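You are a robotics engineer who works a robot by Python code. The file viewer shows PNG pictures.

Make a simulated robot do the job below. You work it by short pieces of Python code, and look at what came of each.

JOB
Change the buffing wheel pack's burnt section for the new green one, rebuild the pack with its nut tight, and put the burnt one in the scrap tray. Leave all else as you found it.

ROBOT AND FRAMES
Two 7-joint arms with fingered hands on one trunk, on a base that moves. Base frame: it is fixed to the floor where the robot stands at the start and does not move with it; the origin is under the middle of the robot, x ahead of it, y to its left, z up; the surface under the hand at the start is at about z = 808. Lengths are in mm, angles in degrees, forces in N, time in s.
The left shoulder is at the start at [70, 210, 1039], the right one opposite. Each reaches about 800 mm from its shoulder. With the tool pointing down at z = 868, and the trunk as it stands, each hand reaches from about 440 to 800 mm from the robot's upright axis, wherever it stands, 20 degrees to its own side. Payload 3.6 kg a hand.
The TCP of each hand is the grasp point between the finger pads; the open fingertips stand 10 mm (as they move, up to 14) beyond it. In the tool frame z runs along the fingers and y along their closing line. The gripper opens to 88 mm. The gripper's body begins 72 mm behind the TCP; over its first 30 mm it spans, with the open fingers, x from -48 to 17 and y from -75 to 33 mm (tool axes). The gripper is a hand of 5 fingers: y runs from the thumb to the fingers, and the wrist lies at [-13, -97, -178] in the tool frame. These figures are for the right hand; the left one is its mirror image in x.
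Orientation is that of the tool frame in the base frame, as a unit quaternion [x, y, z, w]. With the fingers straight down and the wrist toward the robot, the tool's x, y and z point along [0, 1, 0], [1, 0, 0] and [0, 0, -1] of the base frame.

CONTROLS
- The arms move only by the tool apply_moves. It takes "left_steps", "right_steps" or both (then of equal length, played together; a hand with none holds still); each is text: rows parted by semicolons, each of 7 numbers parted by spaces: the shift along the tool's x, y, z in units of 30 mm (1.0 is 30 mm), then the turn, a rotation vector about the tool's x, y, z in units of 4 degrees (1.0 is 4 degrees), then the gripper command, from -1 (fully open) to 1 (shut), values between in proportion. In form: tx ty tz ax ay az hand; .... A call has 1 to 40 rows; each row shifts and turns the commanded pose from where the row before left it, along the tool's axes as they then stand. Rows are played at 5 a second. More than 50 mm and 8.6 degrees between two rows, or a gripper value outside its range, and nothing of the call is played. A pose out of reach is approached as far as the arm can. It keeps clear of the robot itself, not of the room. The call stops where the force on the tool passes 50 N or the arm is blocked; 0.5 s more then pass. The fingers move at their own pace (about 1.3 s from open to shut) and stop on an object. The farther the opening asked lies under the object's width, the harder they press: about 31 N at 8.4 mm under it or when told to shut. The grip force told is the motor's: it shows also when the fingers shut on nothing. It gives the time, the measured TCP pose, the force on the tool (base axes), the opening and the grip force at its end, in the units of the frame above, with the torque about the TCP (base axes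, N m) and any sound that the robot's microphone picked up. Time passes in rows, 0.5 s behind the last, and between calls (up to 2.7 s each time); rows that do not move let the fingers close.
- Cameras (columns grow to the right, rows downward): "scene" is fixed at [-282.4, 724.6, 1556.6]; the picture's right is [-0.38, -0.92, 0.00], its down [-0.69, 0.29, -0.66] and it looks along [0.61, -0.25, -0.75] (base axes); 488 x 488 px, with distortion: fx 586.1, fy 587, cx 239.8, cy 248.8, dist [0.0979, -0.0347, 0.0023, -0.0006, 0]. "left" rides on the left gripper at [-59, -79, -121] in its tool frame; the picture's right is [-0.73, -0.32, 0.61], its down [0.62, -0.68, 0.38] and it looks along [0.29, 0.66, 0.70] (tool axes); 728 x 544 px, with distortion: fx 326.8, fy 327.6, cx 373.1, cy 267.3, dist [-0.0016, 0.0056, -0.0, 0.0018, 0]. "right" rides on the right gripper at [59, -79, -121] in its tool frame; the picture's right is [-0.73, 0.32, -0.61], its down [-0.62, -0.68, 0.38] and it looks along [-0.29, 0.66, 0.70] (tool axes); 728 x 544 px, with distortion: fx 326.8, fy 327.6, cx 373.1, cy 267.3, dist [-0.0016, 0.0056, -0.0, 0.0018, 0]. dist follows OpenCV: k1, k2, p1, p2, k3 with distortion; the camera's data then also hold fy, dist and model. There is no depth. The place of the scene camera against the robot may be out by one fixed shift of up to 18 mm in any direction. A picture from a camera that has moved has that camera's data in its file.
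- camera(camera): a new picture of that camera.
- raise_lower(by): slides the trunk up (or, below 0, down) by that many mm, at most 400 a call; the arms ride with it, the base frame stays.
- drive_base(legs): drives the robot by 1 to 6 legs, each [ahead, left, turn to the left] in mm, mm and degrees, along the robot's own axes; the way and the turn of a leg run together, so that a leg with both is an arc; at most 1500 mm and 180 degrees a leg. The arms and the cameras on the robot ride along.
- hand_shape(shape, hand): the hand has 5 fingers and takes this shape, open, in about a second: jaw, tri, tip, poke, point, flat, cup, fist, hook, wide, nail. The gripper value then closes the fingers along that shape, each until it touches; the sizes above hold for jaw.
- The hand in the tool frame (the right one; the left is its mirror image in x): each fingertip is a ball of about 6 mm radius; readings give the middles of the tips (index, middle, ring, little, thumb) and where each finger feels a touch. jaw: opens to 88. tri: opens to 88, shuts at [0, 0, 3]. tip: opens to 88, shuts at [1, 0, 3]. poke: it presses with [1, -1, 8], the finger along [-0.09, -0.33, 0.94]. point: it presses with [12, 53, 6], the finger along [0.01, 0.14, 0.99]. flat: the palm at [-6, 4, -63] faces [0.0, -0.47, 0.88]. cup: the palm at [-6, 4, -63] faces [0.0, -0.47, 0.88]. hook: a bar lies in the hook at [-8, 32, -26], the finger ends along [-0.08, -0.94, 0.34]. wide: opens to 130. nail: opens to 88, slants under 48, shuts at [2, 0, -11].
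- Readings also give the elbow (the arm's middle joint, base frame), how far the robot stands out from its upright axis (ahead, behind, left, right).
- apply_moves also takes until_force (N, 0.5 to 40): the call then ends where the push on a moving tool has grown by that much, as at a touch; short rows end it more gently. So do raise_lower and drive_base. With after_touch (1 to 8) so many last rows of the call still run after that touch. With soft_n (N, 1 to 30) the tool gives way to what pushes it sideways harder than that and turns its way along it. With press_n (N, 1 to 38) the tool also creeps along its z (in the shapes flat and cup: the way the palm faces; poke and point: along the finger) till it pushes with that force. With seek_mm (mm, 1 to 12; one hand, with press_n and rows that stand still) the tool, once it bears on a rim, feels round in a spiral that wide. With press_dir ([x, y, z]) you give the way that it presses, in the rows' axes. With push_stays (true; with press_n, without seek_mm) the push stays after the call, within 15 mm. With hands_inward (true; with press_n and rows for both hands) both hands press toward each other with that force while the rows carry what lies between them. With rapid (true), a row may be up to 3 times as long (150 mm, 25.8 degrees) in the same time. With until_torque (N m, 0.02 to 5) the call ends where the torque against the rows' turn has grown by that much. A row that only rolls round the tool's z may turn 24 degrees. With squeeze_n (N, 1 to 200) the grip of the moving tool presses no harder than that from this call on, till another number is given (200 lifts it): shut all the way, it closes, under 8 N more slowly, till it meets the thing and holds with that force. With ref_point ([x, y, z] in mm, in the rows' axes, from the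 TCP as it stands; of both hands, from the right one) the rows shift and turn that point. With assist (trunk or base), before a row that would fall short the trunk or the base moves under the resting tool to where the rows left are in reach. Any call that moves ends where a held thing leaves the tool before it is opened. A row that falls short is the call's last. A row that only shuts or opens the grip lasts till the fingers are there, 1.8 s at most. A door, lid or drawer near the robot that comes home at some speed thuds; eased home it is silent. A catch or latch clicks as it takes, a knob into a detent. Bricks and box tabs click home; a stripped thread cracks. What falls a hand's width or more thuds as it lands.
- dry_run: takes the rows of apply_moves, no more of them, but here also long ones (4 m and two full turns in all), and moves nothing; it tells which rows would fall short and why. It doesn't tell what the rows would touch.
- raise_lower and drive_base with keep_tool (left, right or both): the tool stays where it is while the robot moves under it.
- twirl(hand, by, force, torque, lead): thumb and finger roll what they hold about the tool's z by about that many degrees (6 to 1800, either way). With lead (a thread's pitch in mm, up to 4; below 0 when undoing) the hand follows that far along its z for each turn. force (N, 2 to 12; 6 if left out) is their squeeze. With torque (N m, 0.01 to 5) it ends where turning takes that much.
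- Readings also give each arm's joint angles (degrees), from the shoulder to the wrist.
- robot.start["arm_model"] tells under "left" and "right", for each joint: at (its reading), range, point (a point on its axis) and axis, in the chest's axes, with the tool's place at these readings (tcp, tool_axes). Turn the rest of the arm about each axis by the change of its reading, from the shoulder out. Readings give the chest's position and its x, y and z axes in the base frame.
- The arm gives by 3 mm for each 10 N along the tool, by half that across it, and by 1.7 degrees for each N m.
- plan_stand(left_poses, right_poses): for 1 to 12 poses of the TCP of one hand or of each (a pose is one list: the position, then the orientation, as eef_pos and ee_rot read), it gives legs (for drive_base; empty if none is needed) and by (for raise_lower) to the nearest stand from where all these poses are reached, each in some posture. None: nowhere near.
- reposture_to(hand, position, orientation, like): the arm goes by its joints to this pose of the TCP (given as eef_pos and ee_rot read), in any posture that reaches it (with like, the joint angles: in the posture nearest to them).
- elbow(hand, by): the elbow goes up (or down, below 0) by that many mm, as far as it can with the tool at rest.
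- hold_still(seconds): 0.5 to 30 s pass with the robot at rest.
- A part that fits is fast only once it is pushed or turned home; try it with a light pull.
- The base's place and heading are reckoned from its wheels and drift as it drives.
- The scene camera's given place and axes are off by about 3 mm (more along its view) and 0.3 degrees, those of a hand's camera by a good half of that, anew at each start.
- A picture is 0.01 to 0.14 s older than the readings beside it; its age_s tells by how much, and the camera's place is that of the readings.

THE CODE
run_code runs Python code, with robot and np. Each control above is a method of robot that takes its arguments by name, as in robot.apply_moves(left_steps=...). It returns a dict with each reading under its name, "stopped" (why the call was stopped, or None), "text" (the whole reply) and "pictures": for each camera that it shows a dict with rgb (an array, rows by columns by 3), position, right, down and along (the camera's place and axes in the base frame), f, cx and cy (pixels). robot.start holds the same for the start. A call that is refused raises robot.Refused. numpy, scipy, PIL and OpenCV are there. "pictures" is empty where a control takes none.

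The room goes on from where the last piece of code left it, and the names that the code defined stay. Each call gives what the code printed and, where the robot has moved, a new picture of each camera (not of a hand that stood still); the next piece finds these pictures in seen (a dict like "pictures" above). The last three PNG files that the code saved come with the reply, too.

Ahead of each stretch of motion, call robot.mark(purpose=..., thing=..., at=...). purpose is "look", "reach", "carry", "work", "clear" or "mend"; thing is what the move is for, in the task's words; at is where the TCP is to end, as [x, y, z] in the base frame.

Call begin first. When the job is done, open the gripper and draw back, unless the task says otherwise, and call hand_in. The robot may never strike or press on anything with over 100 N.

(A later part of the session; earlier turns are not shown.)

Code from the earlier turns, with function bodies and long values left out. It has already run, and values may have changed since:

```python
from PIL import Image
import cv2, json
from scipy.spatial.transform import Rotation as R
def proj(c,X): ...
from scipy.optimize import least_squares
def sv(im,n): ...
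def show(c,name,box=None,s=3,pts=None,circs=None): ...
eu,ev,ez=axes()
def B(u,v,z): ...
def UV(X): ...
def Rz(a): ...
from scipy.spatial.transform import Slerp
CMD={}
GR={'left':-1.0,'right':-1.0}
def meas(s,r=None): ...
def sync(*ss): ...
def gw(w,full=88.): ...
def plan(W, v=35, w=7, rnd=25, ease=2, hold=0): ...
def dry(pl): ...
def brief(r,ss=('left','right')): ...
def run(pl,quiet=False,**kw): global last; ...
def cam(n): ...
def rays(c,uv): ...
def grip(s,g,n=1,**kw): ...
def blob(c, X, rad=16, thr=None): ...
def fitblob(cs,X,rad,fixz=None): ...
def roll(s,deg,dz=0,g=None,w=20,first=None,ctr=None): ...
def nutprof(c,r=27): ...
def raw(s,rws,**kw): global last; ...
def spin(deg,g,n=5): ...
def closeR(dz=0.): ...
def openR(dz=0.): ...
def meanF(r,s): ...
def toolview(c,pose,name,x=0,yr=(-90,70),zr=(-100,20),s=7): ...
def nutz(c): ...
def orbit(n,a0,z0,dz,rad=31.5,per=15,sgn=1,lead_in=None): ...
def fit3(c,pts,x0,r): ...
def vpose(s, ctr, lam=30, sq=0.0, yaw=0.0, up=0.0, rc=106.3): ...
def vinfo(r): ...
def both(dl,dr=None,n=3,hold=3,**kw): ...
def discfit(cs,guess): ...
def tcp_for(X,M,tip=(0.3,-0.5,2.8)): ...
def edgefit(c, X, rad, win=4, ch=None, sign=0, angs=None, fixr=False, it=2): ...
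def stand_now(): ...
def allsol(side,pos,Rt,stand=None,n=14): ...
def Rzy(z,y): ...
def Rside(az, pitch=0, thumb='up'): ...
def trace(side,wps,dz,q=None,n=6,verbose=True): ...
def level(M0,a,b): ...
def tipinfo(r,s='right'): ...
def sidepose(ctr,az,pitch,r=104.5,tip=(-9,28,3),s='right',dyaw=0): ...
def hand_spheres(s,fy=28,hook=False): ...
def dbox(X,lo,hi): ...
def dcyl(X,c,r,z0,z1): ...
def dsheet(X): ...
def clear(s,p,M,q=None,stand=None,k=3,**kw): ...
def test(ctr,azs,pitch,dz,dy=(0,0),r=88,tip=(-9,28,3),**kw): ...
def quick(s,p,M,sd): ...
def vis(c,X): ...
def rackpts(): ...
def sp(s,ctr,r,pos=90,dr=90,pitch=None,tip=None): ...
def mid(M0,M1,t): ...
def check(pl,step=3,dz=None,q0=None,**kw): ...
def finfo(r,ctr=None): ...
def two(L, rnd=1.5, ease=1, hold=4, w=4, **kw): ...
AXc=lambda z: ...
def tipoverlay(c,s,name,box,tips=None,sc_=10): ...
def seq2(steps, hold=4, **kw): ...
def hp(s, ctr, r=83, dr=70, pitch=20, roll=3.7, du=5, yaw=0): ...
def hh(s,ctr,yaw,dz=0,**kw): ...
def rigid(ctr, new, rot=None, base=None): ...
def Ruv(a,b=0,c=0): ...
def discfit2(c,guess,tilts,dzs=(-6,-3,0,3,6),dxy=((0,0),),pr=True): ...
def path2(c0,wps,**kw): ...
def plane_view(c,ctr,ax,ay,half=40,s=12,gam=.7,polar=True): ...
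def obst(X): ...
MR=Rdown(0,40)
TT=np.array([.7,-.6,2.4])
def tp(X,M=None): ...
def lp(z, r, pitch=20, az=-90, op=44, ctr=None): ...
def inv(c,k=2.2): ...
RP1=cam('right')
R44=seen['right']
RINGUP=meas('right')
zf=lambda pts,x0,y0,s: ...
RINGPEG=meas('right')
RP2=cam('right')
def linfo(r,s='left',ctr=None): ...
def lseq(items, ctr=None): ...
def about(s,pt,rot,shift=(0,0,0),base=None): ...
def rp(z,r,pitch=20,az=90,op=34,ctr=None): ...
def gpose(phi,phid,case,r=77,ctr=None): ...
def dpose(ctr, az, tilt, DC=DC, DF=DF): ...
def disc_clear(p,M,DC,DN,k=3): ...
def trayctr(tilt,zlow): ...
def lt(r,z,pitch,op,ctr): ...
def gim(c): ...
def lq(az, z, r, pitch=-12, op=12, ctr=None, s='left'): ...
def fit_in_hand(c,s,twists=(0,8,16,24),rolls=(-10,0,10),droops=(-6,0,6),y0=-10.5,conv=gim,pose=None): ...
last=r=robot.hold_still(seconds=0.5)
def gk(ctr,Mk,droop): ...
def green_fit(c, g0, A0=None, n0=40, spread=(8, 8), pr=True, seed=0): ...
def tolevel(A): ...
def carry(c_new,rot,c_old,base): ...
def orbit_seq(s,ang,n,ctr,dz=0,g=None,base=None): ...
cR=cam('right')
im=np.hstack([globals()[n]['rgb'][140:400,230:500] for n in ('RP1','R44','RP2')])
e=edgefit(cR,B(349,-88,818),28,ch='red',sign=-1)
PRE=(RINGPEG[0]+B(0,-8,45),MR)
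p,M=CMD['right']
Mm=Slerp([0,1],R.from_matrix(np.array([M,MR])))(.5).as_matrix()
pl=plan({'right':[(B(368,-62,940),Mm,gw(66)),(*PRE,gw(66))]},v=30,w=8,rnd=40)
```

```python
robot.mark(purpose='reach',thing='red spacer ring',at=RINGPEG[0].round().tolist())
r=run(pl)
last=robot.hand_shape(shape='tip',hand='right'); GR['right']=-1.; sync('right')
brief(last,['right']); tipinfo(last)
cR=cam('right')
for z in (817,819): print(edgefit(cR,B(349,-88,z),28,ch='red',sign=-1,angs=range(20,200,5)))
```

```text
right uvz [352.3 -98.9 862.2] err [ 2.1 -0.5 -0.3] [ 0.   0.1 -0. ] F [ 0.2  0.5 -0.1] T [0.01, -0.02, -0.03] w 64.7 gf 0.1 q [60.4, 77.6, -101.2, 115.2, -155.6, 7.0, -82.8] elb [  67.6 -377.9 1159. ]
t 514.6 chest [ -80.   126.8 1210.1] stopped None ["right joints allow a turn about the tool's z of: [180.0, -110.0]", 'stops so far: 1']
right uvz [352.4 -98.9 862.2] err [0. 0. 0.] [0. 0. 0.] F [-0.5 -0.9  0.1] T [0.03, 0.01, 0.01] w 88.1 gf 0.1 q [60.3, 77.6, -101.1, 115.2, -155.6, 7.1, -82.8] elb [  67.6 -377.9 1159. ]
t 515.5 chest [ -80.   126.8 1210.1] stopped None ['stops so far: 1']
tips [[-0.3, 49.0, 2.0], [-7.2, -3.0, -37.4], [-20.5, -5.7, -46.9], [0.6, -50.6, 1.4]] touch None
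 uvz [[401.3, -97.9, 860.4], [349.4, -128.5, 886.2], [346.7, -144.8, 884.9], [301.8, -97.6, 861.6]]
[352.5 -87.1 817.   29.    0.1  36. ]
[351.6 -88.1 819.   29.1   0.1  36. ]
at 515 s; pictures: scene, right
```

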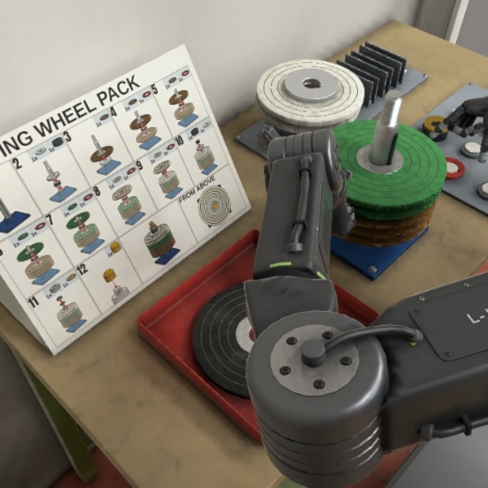

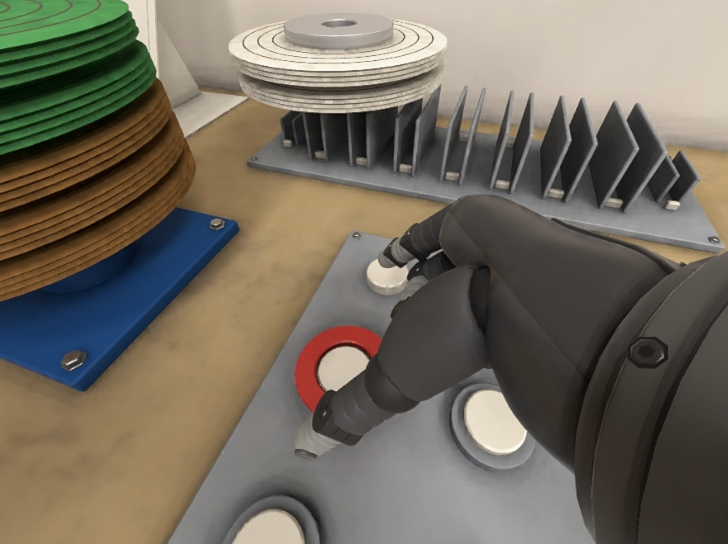

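```python
tg=RINGPEG[0]+B(1.0,0,.3)
pl=plan({'right':[(tg+B(0,0,14),MR,gw(68),14),(tg,MR,gw(68),6)]},rnd=8,ease=1,hold=2)
r=run(pl,squeeze_n=8); tipinfo(r)
cR=cam('right')
im=np.hstack([c['rgb'][200:430,230:460] for c in (cR,RP2)]); sv(np.array(Image.fromarray(im).resize((im.shape[1]*3,im.shape[0]*3),Image.LANCZOS)),'ref.png')
for c in (cR,RP2): print(edgefit(c,B(349,-88,818.5),28,ch='red',sign=-1,angs=range(10,170,5),fixr=True))
```

```text
right uvz [349.9 -89.9 818.3] err [-1.2  0.5  0.5] [ 0.   0.1 -0. ] F [ 0.3 -0.6  0. ] T [-0.01, -0.03, -0.01] w 67.8 gf 0.0 q [41.7, 73.2, -85.0, 110.8, -160.8, 7.2, -82.4] elb [  68.3 -369.1 1117.5]
t 517.6 chest [ -80.   125.9 1200.4] stopped None ['left_mean force: [0.04, 0.01, 0.26]', 'right_mean force: [-0.21, 0.18, 0.46]', "right joints allow a turn about the tool's z of: [190.0, -110.0]", 'stops so far: 1']
tips [[-0.3, 40.1, 2.3], [-7.3, -2.5, -39.1], [-20.5, -5.7, -46.9], [-0.5, -40.1, 2.4]] touch None
 uvz [[390.0, -88.6, 816.2], [347.5, -120.6, 843.5], [344.2, -135.7, 841.0], [309.8, -88.7, 816.2]]
[351.3 -85.7 818.5  28.    0.1  32. ]
[353.6 -86.2 818.5  28.    0.2  32. ]
at 518 s; pictures: scene, right, ref.png
```

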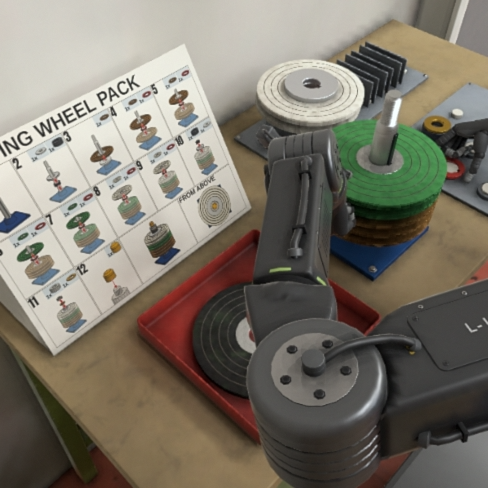

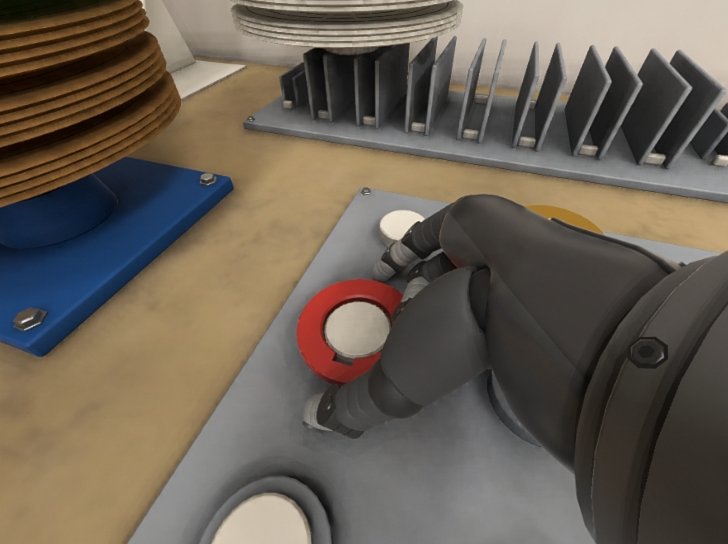

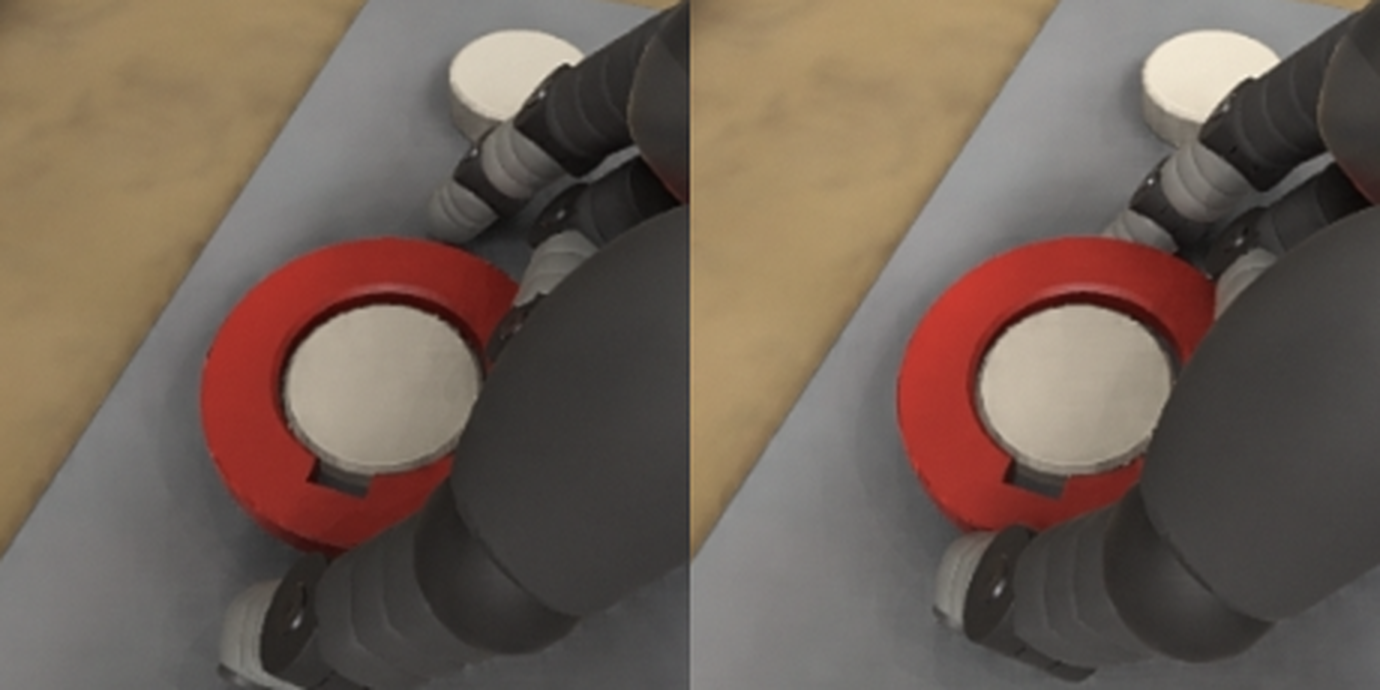

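```python
p,M=CMD['right']
pl={'right':[(p,M,gw(34))]+[(p,M,gw(34))]*1+[(p+B(0,0,z),M,gw(34)) for z in (1.5,4,8,14,21)]}
robot.mark(purpose='carry',thing='red spacer ring',at=tp(B(373,137,969)).round().tolist())
r=run(pl,squeeze_n=8); tipinfo(r)
cR=cam('right')
im=np.hstack([c['rgb'][200:430,230:460] for c in (cR,R44)]); sv(np.array(Image.fromarray(im).resize((im.shape[1]*3,im.shape[0]*3),Image.LANCZOS)),'ref.png')
```

```text
right uvz [351.3 -89.1 836.9] err [ 0.2  1.2 -1.9] [ 0.   0.1 -0. ] F [ 0.3  0.9 -0.5] T [-0.01, -0.02, 0.02] w 43.9 gf 7.7 q [40.2, 74.9, -80.8, 113.5, -146.8, 9.2, -95.7] elb [  61.3 -371.9 1123.8]
t 520.1 chest [ -79.4  125.7 1201.7] stopped None ['right_touch: [[1.2, 27.6, -8.6], -, -, -, [-0.1, -26.1, 2.3]]', "right joints allow a turn about the tool's z of: [190.0, -110.0]", 'stops so far: 1']
tips [[-0.2, 27.3, 3.6], [-7.6, -1.9, -50.2], [-20.9, -5.8, -54.4], [-0.2, -29.8, 3.3]] touch [[1.2, 27.6, -8.6], None, None, None, [-0.1, -26.1, 2.3]]
 uvz [[378.6, -87.0, 833.9], [349.5, -127.3, 870.5], [345.5, -140.1, 865.1], [321.5, -87.2, 834.3]]
at 520 s; pictures: scene, right, ref.png
```

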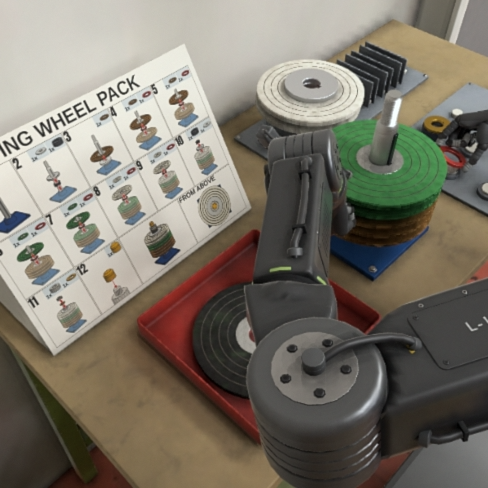

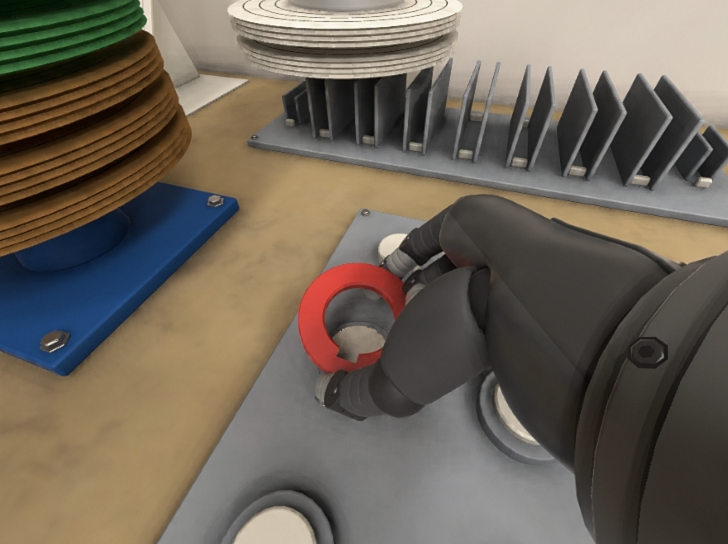

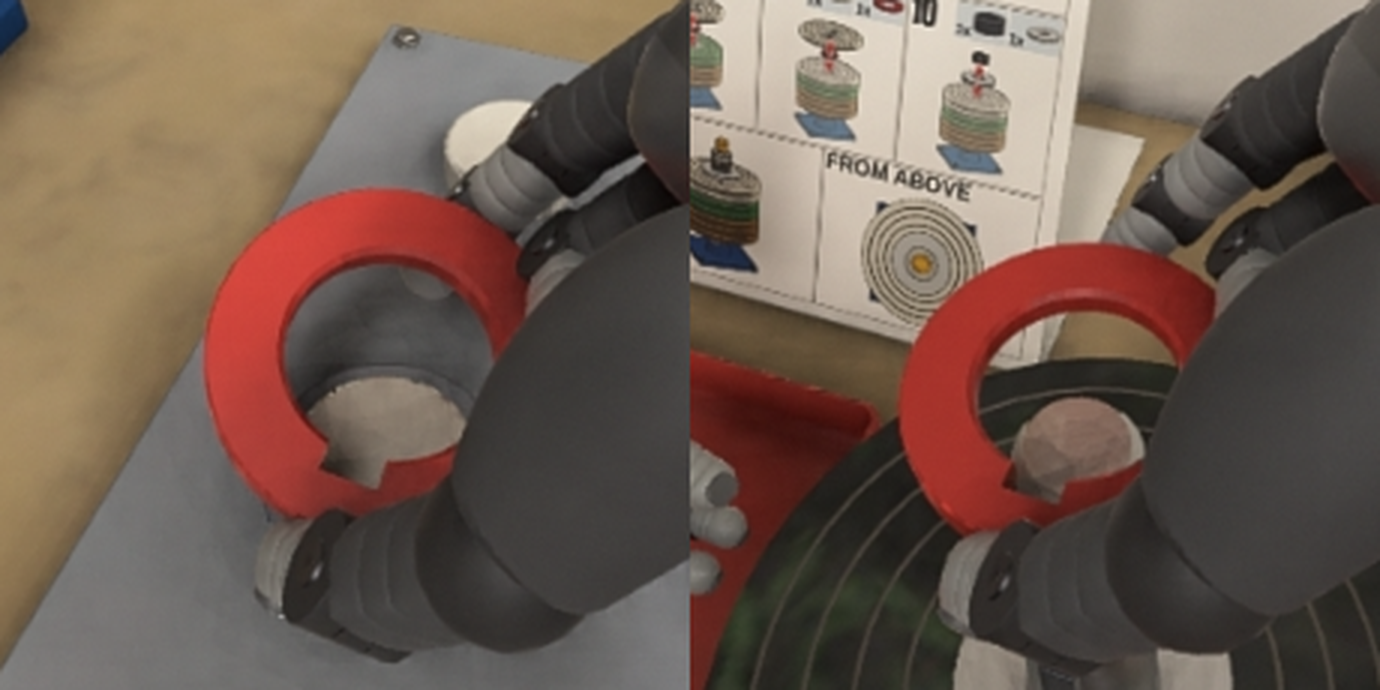

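```python
from skimage import measure as _m if False else None
```

```text
Traceback (most recent call last):
  File "code188", line 1
    from skimage import measure as _m if False else None
                                      ^^
SyntaxError: invalid syntax
at 520 s; pictures: none, as the robot has not moved
```

```python
def ringfit(c,g0,A0=None,Ro=28.,Ri=16.4,h=5.5,pr=True,name=None):
    A0=np.eye(3) if A0 is None else A0
    im=c['rgb'].astype(float); red=(im[...,0]-np.maximum(im[...,1],im[...,2]))/(im.sum(2)/3+25)
    x0,y0=proj(c,g0)[0]; w=int(c['f']*48/np.linalg.norm(g0-c['position'])); x0=max(int(x0)-w,0); y0=max(int(y0)-w,0); S=4
    sub=cv2.resize(red[y0:y0+2*w,x0:x0+2*w],None,fx=S,fy=S,interpolation=cv2.INTER_CUBIC)
    m=(sub>.5).astype(np.uint8); n,lab,st,_=cv2.connectedComponentsWithStats(m); m=(lab==1+st[1:,4].argmax()).astype(np.uint8)
    cs,_=cv2.findContours(m,cv2.RETR_LIST,cv2.CHAIN_APPROX_NONE); P=np.vstack([k[:,0] for k in cs if len(k)>80])[::3].astype(float)
    uv=(P+.5)/S-.5+[x0,y0]; d=rays(c,uv)
    def rho(q):
        A=A0@R.from_rotvec(np.radians([q[3],q[4],0])).as_matrix(); n=A[:,2]; o=[]
        for s in(h/2-.4,-h/2+.4):
            C=q[:3]+n*s; X=c['position']+d*(((C-c['position'])@n)/(d@n))[:,None]; o.append(np.linalg.norm(X-C,axis=1))
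        return np.array(o),A
    def res(q):
        o,A=rho(q); a=o.min(0)-Ro; b=o.max(0)-Ri; return np.where(np.abs(a)<np.abs(b),a,b)
    best=None
    for t in ((0,0),(10,0),(-10,0),(0,10),(0,-10)):
        s=least_squares(res,np.r_[g0,t],loss='cauchy',f_scale=1.); s=least_squares(res,s.x,loss='cauchy',f_scale=.25)
        if best is None or s.cost<best.cost: best=s
    q=best.x; A=rho(q)[1]; ok=np.abs(best.fun)<.4
    if pr: print('ring mid',UV(q[:3]),'tilt',np.degrees(np.arcsin(UV(A[:,2])[:2])),'inliers',ok.sum(),len(ok),np.abs(best.fun[ok]).mean().round(2))
    if name:
        n_=A[:,2]; ax=np.cross(eu,n_); ax/=np.linalg.norm(ax); sv(plane_view(c,q[:3]+n_*h/2,ax,np.cross(n_,ax),half=32),name)
    return q[:3],A
Xr,Ar=ringfit(cR,B(350,-88,838),name='k.png')
ringfit(RP2,B(350,-88,816)); ringfit(R44,B(372,137,1097)); ringfit(RP1,B(372,137,997));
```

```text
ring mid [353.5 -86.7 840. ] tilt [-43.7 -11.3] inliers 344 622 0.14
ring mid [350.4 -88.4 819.8] tilt [-2.1 -0.7] inliers 281 567 0.12
ring mid [ 372.1  137.2 1100.6] tilt [-1.5  1.1] inliers 313 558 0.12
ring mid [376.  142.6 984.9] tilt [ 11.9 -26.3] inliers 142 365 0.15
at 520 s; pictures: k.png
```

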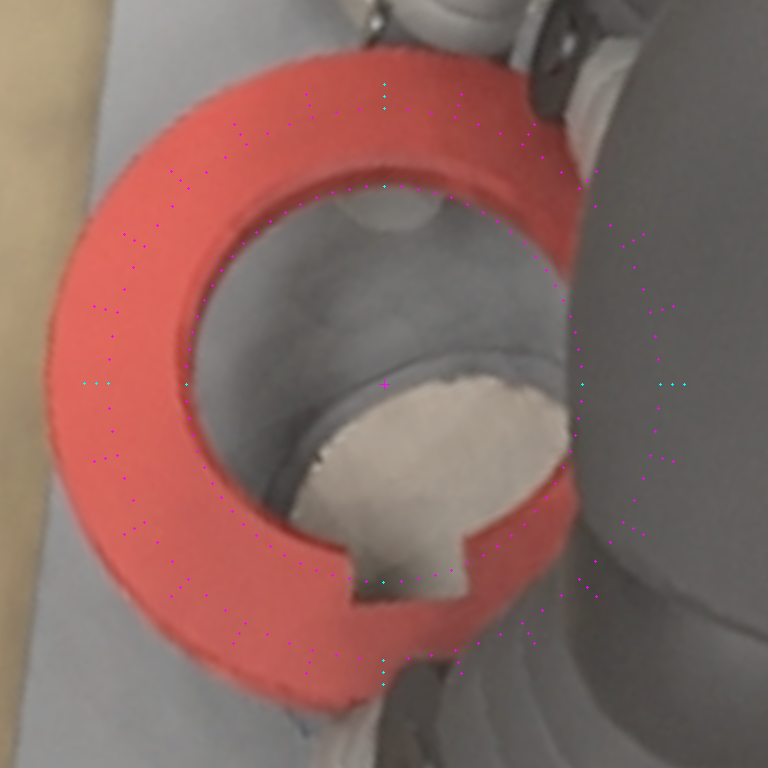

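```python
def ringfit(c,g0,starts=((0,0),),Ro=28.,Ri=16.4,h=5.5,pr=True,name=None,excl=None):
    im=c['rgb'].astype(float); red=(im[...,0]-np.maximum(im[...,1],im[...,2]))/(im.sum(2)/3+25)
    x0,y0=proj(c,g0)[0]; w=int(c['f']*48/np.linalg.norm(g0-c['position'])); x0=max(int(x0)-w,0); y0=max(int(y0)-w,0); S=4
    sub=cv2.resize(red[y0:y0+2*w,x0:x0+2*w],None,fx=S,fy=S,interpolation=cv2.INTER_CUBIC)
    m=(sub>.5).astype(np.uint8); n,lab,st,_=cv2.connectedComponentsWithStats(m); m=(lab==1+st[1:,4].argmax()).astype(np.uint8)
    cs,_=cv2.findContours(m,cv2.RETR_LIST,cv2.CHAIN_APPROX_NONE); P=np.vstack([k[:,0] for k in cs if len(k)>80])[::3].astype(float)
    uv=(P+.5)/S-.5+[x0,y0]
    if excl is not None:
        keep=np.array([cv2.pointPolygonTest(np.array(excl,np.float32),(float(a),float(b)),False)<0 for a,b in uv]); uv=uv[keep]
    d=rays(c,uv)
    def rho(q):
        A=Ruv(-q[4],q[3]); n=A[:,2]; o=[]
        for s in(h/2-.4,-h/2+.4):
            C=q[:3]+n*s; X=c['position']+d*(((C-c['position'])@n)/(d@n))[:,None]; o.append(np.linalg.norm(X-C,axis=1))
        return np.array(o),A
    def res(q):
        o,A=rho(q); a=o.min(0)-Ro; b=o.max(0)-Ri; return np.where(np.abs(a)<np.abs(b),a,b)
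    best=None
    for t in starts:
        s=least_squares(res,np.r_[g0,t],loss='cauchy',f_scale=.6); s=least_squares(res,s.x,loss='cauchy',f_scale=.25)
        if pr: print('  ',UV(s.x[:3]),s.x[3:].round(1),round(s.cost,2),(np.abs(s.fun)<.4).sum(),len(s.fun))
        if best is None or s.cost<best.cost: best=s
    q=best.x; A=rho(q)[1]
    if name:
        n_=A[:,2]; ax=np.cross(eu,n_); ax/=np.linalg.norm(ax); sv(plane_view(c,q[:3]+n_*h/2,ax,np.cross(n_,ax),half=32),name)
    return q[:3],A
HANDPOLY=[(402,270),(404,300),(391,320),(381,348),(378,360),(350,369),(322,370),(300,400),(500,450),(500,250)]
Xr,Ar=ringfit(cR,B(352,-89,841),starts=((-10,0),(-15,-5),(-10,5),(-20,0)),name='k.png',excl=HANDPOLY)
ringfit(RP2,B(350,-88,818),excl=HANDPOLY); ringfit(R44,B(372,137,1099),excl=HANDPOLY);
```

```text
[353.  -88.1 843.6] [-13.3 -15. ] 17.56 404 507
   [353.  -88.1 843.6] [-13.3 -15. ] 17.56 404 507
   [353.  -88.1 843.6] [-13.3 -15. ] 17.56 404 507
   [353.  -88.1 843.6] [-13.3 -15. ] 17.56 404 507
   [350.3 -88.4 819.9] [-2.1 -0.5] 17.53 277 438
   [ 372.1  137.2 1100.5] [-1.7  1.3] 14.48 308 437
at 520 s; pictures: k.png
```

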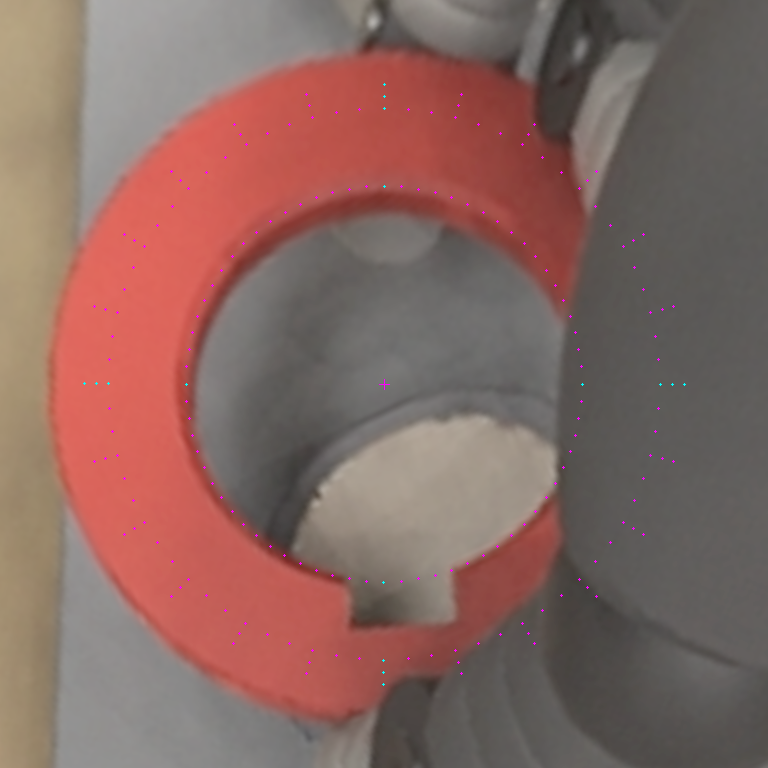

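```python
sync('right'); p,M=CMD['right']; c0=Xr
p1,M1=carry(c0+B(-2.3,-.3,-17),Rz(-4),c0,(p,M))
robot.mark(purpose='mend',thing='red spacer ring',at=p1.round().tolist())
pl=plan({'right':[(p1,M1,gw(34),6)]},w=2,ease=1,hold=1)
pl['right']+=[(p1,M1,gw(64))]+[(p1+B(0,0,1),M1,gw(64))]*2
r=run(pl,squeeze_n=8); tipinfo(r)
cR=cam('right'); Xr,Ar=ringfit(cR,B(350,-88,820),name='k.png',excl=HANDPOLY)
show(cR,'r.png',box=(250,220,450,430),s=5)
```

```text
right uvz [346.6 -90.8 823. ] err [-2.4 -1.5  2.1] [-0.1 -0.3  0.2] F [-0.5 -1.   0.4] T [-0.02, -0.01, 0.02] w 63.8 gf 0.1 q [18.1, 72.3, -58.4, 113.9, -151.8, 13.1, -94.8] elb [  39.2 -367.2 1098.2]
t 523.0 chest [ -80.5  125.4 1200.5] stopped None ["right joints allow a turn about the tool's z of: [340.0, -120.0]", 'stops so far: 1']
tips [[0.5, 38.0, 3.5], [-7.0, -2.2, -39.8], [-20.9, -6.6, -46.5], [0.2, -39.2, 2.5]] touch None
 uvz [[384.7, -90.7, 820.7], [342.2, -121.6, 849.0], [336.9, -136.2, 845.2], [307.6, -86.5, 821.1]]
   [347.6 -89.  819.3] [-0.6 -0.7] 25.3 280 458
at 523 s; pictures: scene, right, k.png, r.png
```

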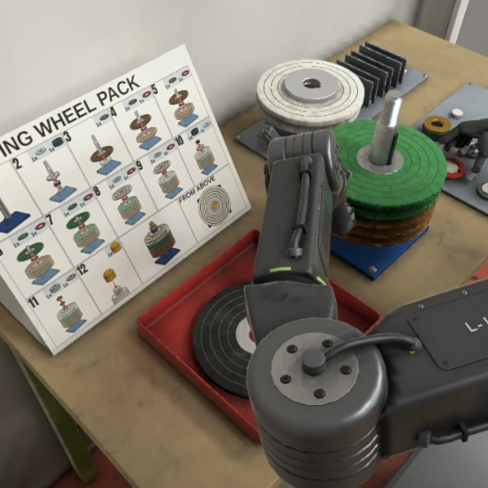

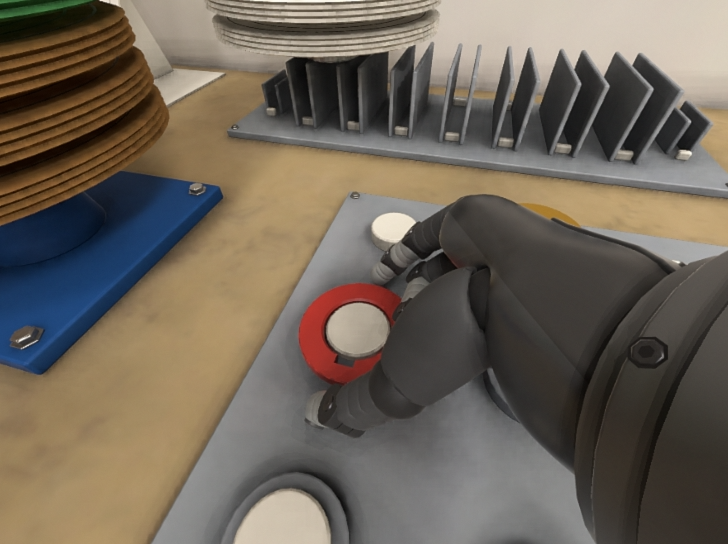

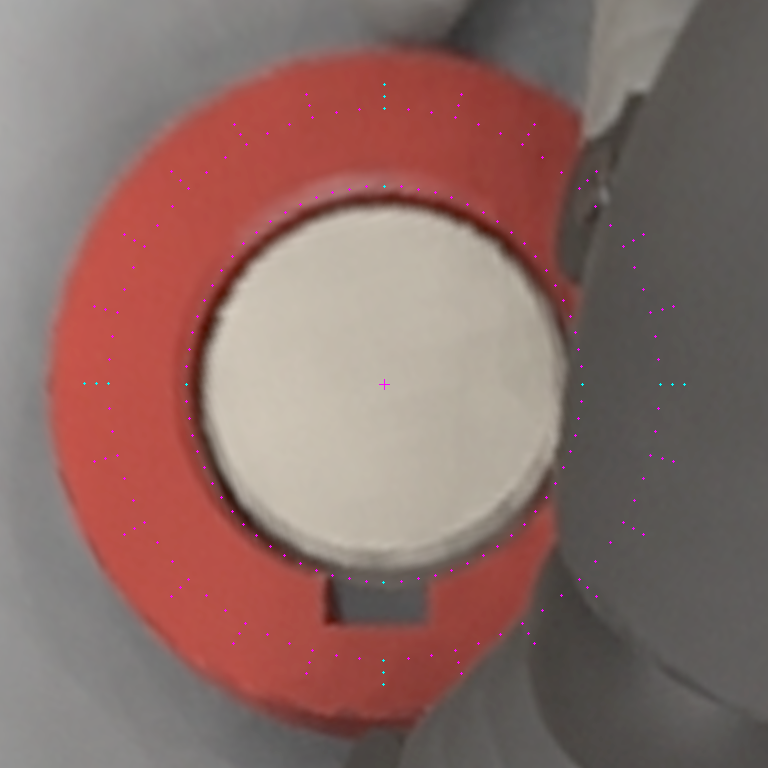

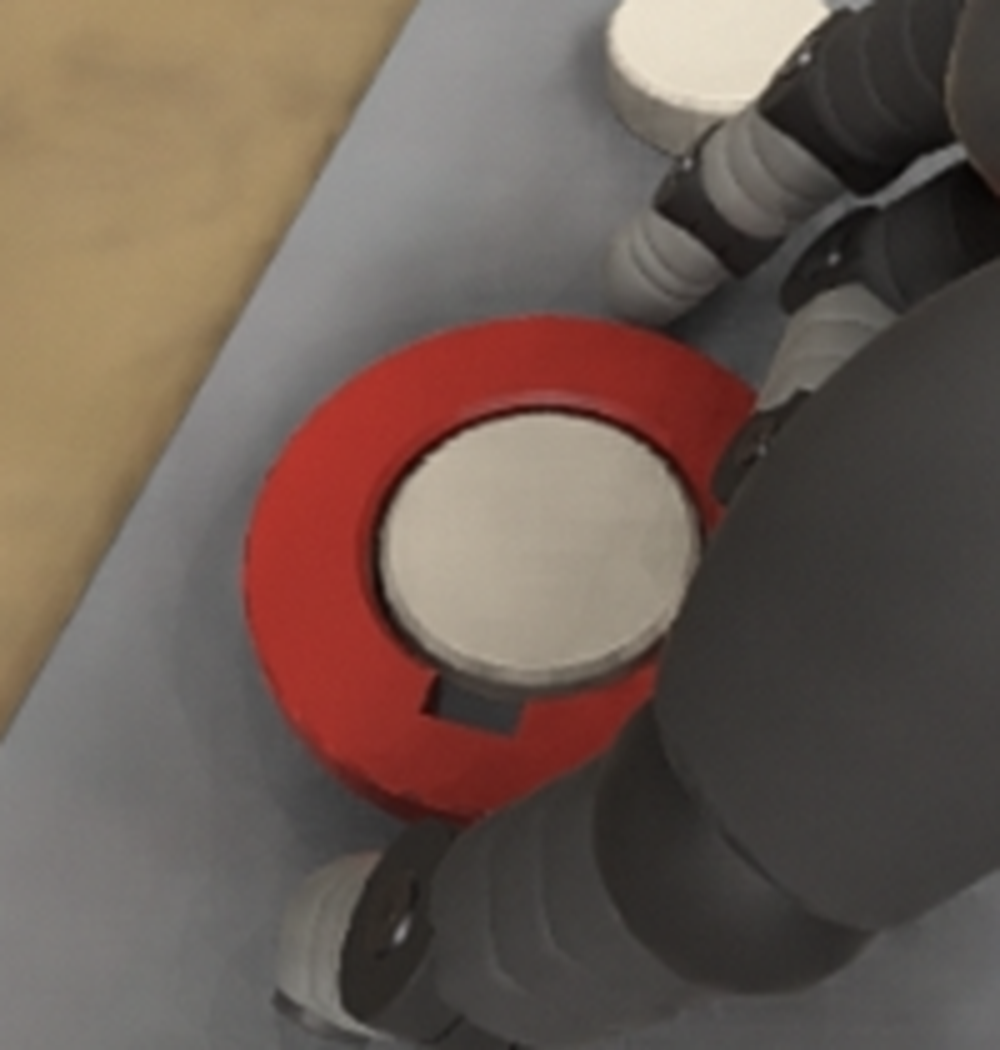

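```python
p,M=CMD['right']
robot.mark(purpose='reach',thing='red spacer ring',at=p.round().tolist())
pl={'right':[(p+B(.8,0,-.3),M,gw(60)),(p+B(.8,0,-.3),M,gw(34)),(p+B(.8,0,-.3),M,gw(34))]}
r=run(pl,squeeze_n=5); tipinfo(r)
cR=cam('right'); Xr,Ar=ringfit(cR,B(348,-88,820),excl=HANDPOLY)
show(cR,'r.png',box=(250,220,450,430),s=5)
```

```text
right uvz [347.8 -90.8 823.5] err [-2.  -1.5  2.9] [-0.1 -0.3  0.2] F [ 0.8 -0.1 -0.8] T [0.0, -0.02, -0.01] w 52.9 gf 4.9 q [18.5, 72.1, -58.7, 113.7, -151.5, 13.1, -95.0] elb [  39.3 -368.1 1096.1]
t 524.7 chest [ -80.1  125.5 1200.5] stopped None ['left_mean force: [0.13, -0.02, -0.03]', 'right_mean force: [1.03, 0.2, 0.0]', 'right_touch: [[-0.2, 26.8, 4.3], -, -, -, [-0.4, -28.7, 3.3]]', "right joints allow a turn about the tool's z of: [340.0, -120.0]", 'stops so far: 1']
tips [[-0.7, 30.1, 3.2], [-7.3, -2.9, -45.3], [-20.9, -5.3, -52.8], [0.3, -34.4, 3.4]] touch [[-0.2, 26.8, 4.3], None, None, None, [-0.4, -28.7, 3.3]]
 uvz [[377.9, -91.3, 820.7], [342.5, -125.2, 853.5], [339.1, -140.3, 850.5], [313.6, -86.1, 821.0]]
   [348.1 -88.  818.9] [-0.5 -1. ] 20.58 267 434
at 525 s; pictures: scene, right, r.png
```

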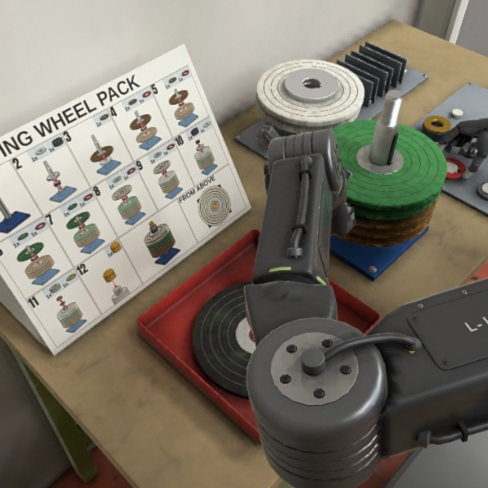

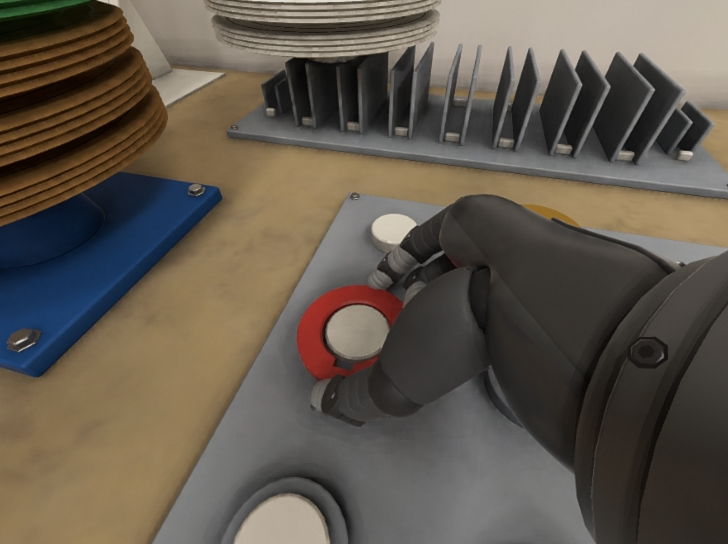

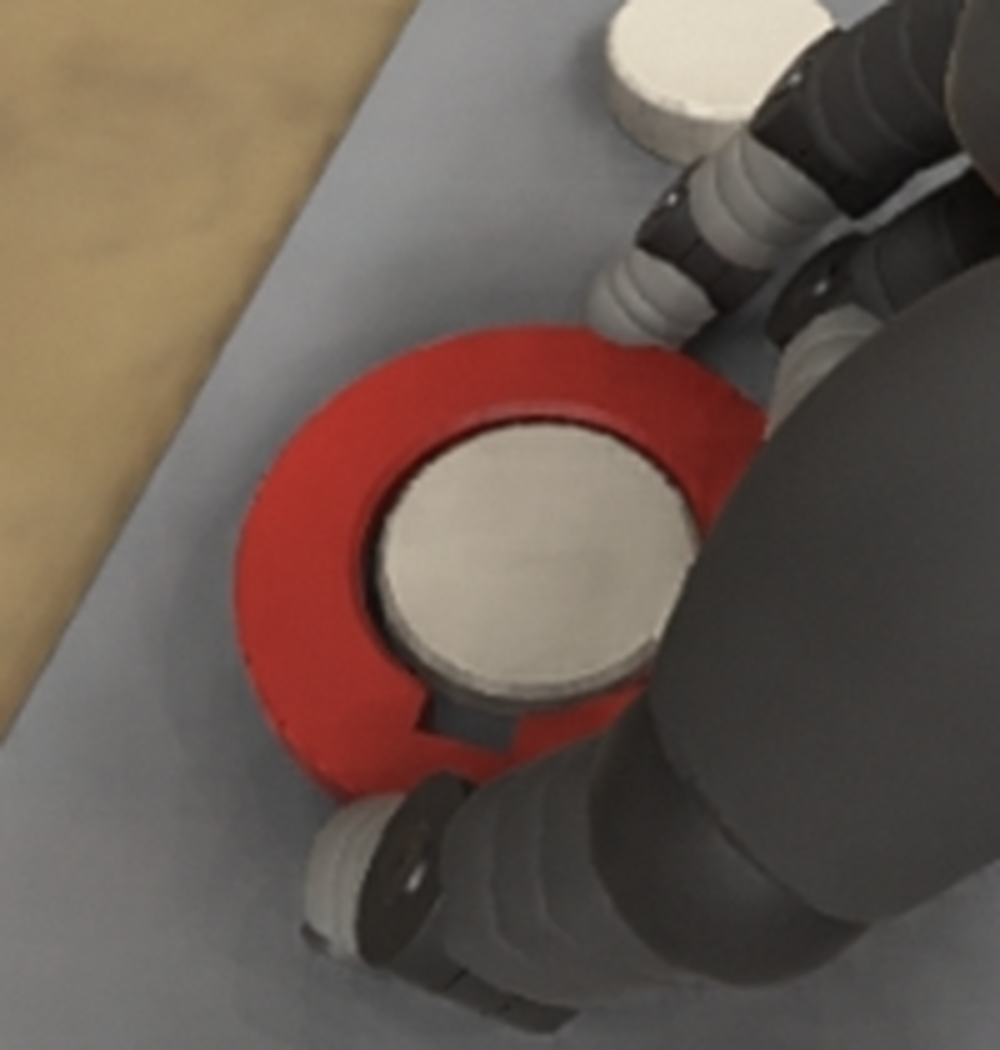

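```python
p,M=CMD['right']
robot.mark(purpose='carry',thing='red spacer ring',at=tp(B(373,137,969)).round().tolist())
pl={'right':[(p+B(0,0,z),M,gw(34)) for z in (1.5,4,7,9)]}
r=run(pl,squeeze_n=5); tipinfo(r)
cR=cam('right'); Xr,Ar=ringfit(cR,B(348,-88,826),excl=HANDPOLY,name='k.png')
show(cR,'r.png',box=(250,220,450,430),s=5)
```

```text
right uvz [349.2 -91.  831.2] err [-0.5 -1.7  1.6] [-0.1 -0.3  0.2] F [0.1 0.3 0.5] T [-0.01, 0.02, -0.01] w 52.7 gf 5.5 q [16.4, 72.3, -55.2, 114.8, -147.1, 14.4, -99.3] elb [  39.1 -367.1 1095.1]
t 525.9 chest [ -79.9  127.5 1201.1] stopped None ['right_touch: [[-0.4, 25.8, 3.6], -, -, -, [0.1, -29.5, 2.6]]', "right joints allow a turn about the tool's z of: [340.0, -120.0]", 'stops so far: 1']
tips [[-0.7, 30.1, 3.2], [-7.2, -3.1, -48.1], [-20.6, -4.0, -53.0], [0.3, -34.4, 3.4]] touch [[-0.4, 25.8, 3.6], None, None, None, [0.1, -29.5, 2.6]]
 uvz [[379.4, -91.5, 828.4], [343.6, -127.1, 863.4], [341.8, -140.4, 858.6], [315.1, -86.3, 828.7]]
   [349.4 -86.6 829.6] [-0.1 -0.8] 10.26 342 419
at 526 s; pictures: scene, right, k.png, r.png
```

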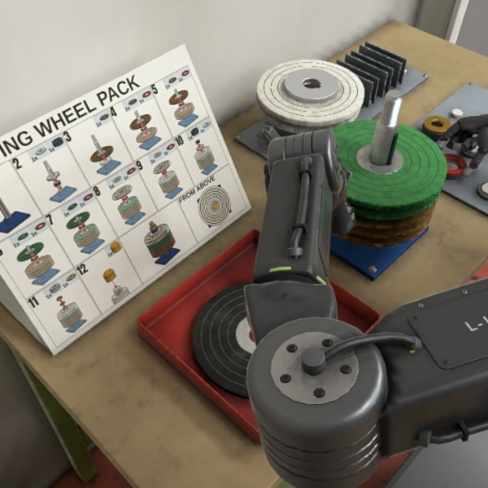

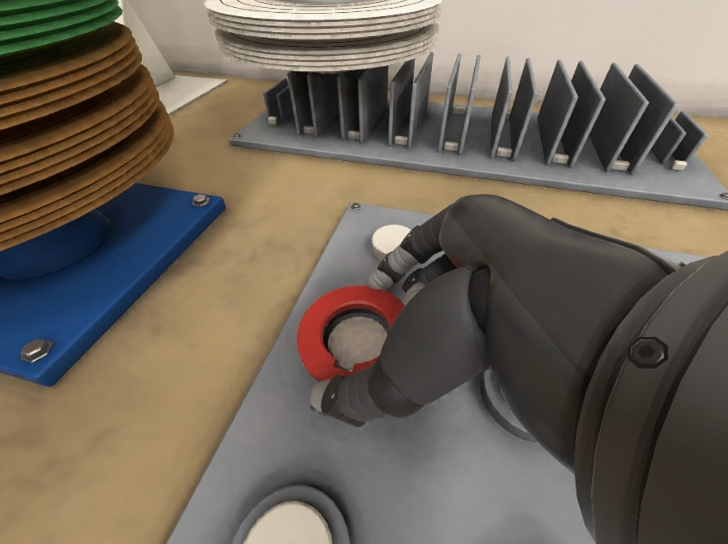

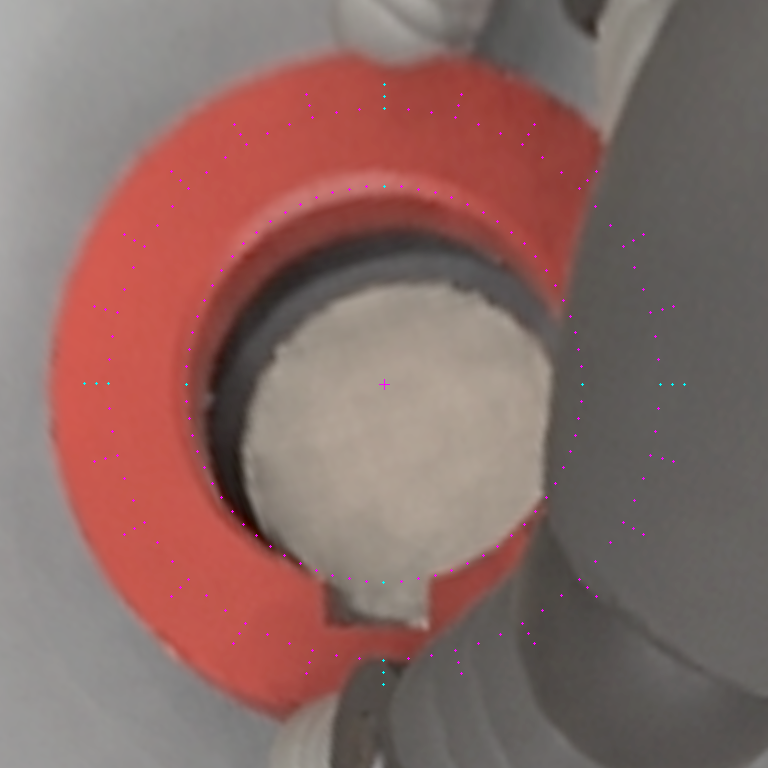

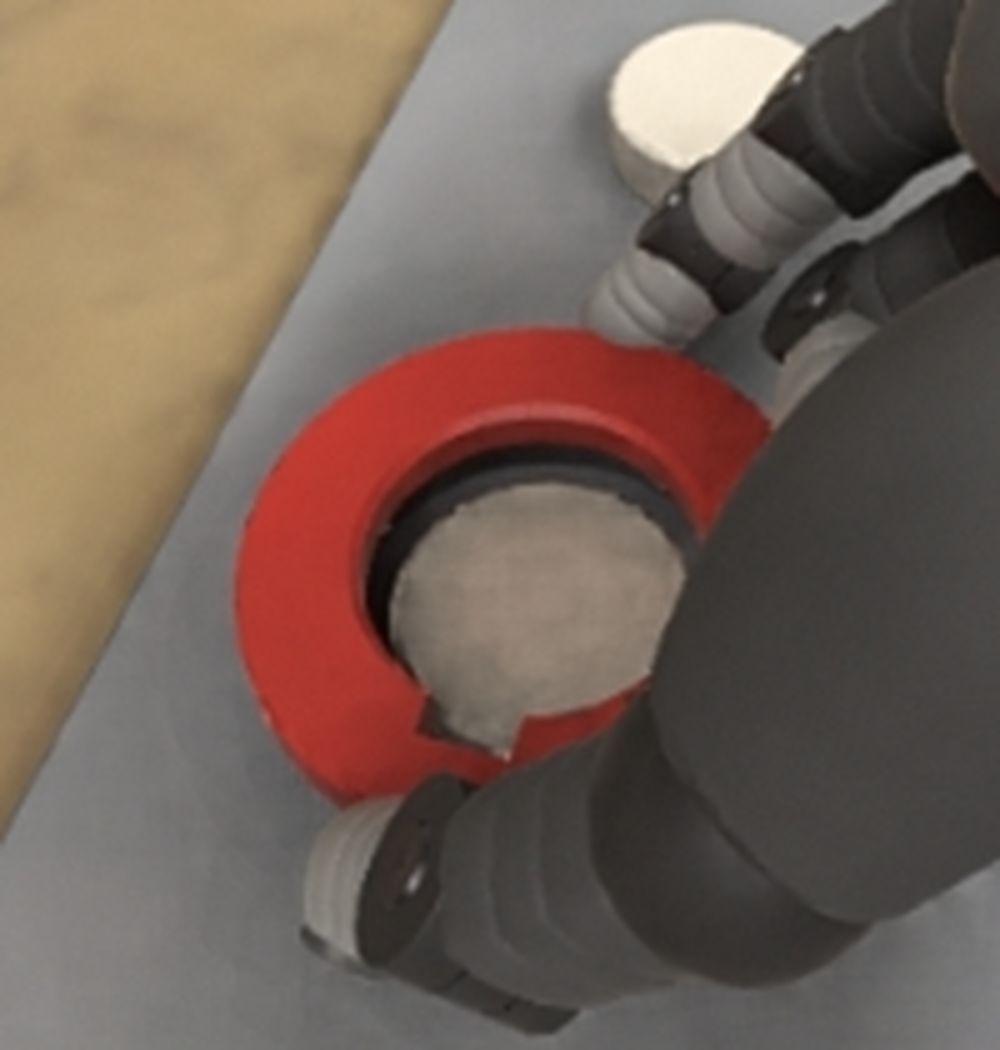

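```python
c1=cR; last=robot.hold_still(seconds=2); tipinfo(last); c2=cam('right')
a=c1['rgb'][270:400,285:420].astype(float); b=c2['rgb'][270:400,285:420].astype(float)
im=np.hstack([a,b,np.clip(128+3*(b-a),0,255)]).astype(np.uint8); sv(np.array(Image.fromarray(im).resize((im.shape[1]*4,im.shape[0]*4),Image.LANCZOS)),'d.png')
Xr,Ar=ringfit(c2,B(348,-88,826),excl=HANDPOLY)
p,M=meas('right'); RINH=M.T@(Xr-p); print(RINH)
sync('right')
Mt=Rz(1.5)@M; top=B(372.6,137.6,1098)-Mt@RINH
pl=plan({'right':[(p+B(0,0,60),M,None,20),(B(362,-30,1085),Mt,None,32),(top+B(0,-20,10),Mt,None,25),(top,Mt,None,8)]},rnd=50,ease=3,hold=2)
dry(pl); check(pl,step=3);
```

```text
tips [[-0.7, 30.1, 3.2], [-7.2, -3.1, -48.1], [-20.6, -4.0, -53.0], [0.3, -34.4, 3.4]] touch [[-0.9, 26.4, 3.0], None, None, None, [-0.6, -29.2, 2.7]]
 uvz [[379.3, -91.6, 828.5], [343.6, -127.2, 863.5], [341.8, -140.5, 858.7], [315.0, -86.4, 828.8]]
   [349.2 -86.7 829.7] [-0.2 -0.8] 10.24 342 420
[ 2.3 -0.3  4.1]
{'right': 25} every row is in reach
right fingertips at the last pose, as now bent (base frame): [[317.0, 282.0, 1097.0], [300.0, 234.0, 1132.0], [304.0, 220.0, 1127.0], [307.0, 210.0, 1124.0], [257.0, 259.0, 1097.0]]
r [349 -91 860] (25, [-5, 65, -24, 119, -126, 27, -126]) [('pegs', 'little', 24), ('bench', 'little', 39), ('pack', 'thumb', 123)]
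r [351 -81 921] (17, [-2, 71, -20, 127, -125, 33, -118]) [('pegs', 'little', 85), ('bench', 'little', 100), ('pack', 'thumb', 113)]
r [ 357  -54 1009] (9, [57, 82, -69, 134, -122, 35, -100]) [('pack', 'thumb', 94), ('stack', 'little', 163), ('spindle', 'thumb', 169)]
r [ 363  -13 1082] (7, [96, 75, -95, 136, -115, 43, -91]) [('pack', 'thumb', 118), ('spindle', 'thumb', 128), ('stack', 'little', 191)]
r [ 368   56 1100] (7, [107, 60, -103, 136, -123, 47, -72]) [('spindle', 'thumb', 64), ('pack', 'little', 116), ('stack', 'little', 195)]
r [ 372  108 1107] (9, [113, 48, -107, 133, -127, 48, -59]) [('spindle', 'thumb', 27), ('pack', 'little', 122), ('stack', 'little', 203)]
r [ 373  128 1102] (11, [113, 43, -108, 132, -129, 48, -54]) [('spindle', 'thumb', 18), ('pack', 'little', 117), ('stack', 'little', 202)]
r [ 373  133 1100] (12, [112, 42, -108, 131, -130, 49, -53]) [('spindle', 'thumb', 15), ('pack', 'little', 115), ('stack', 'little', 201)]
r [ 373  133 1100] (12, [112, 42, -108, 131, -130, 49, -53]) [('spindle', 'thumb', 15), ('pack', 'little', 115), ('stack', 'little', 201)]
at 528 s; pictures: scene, d.png
```

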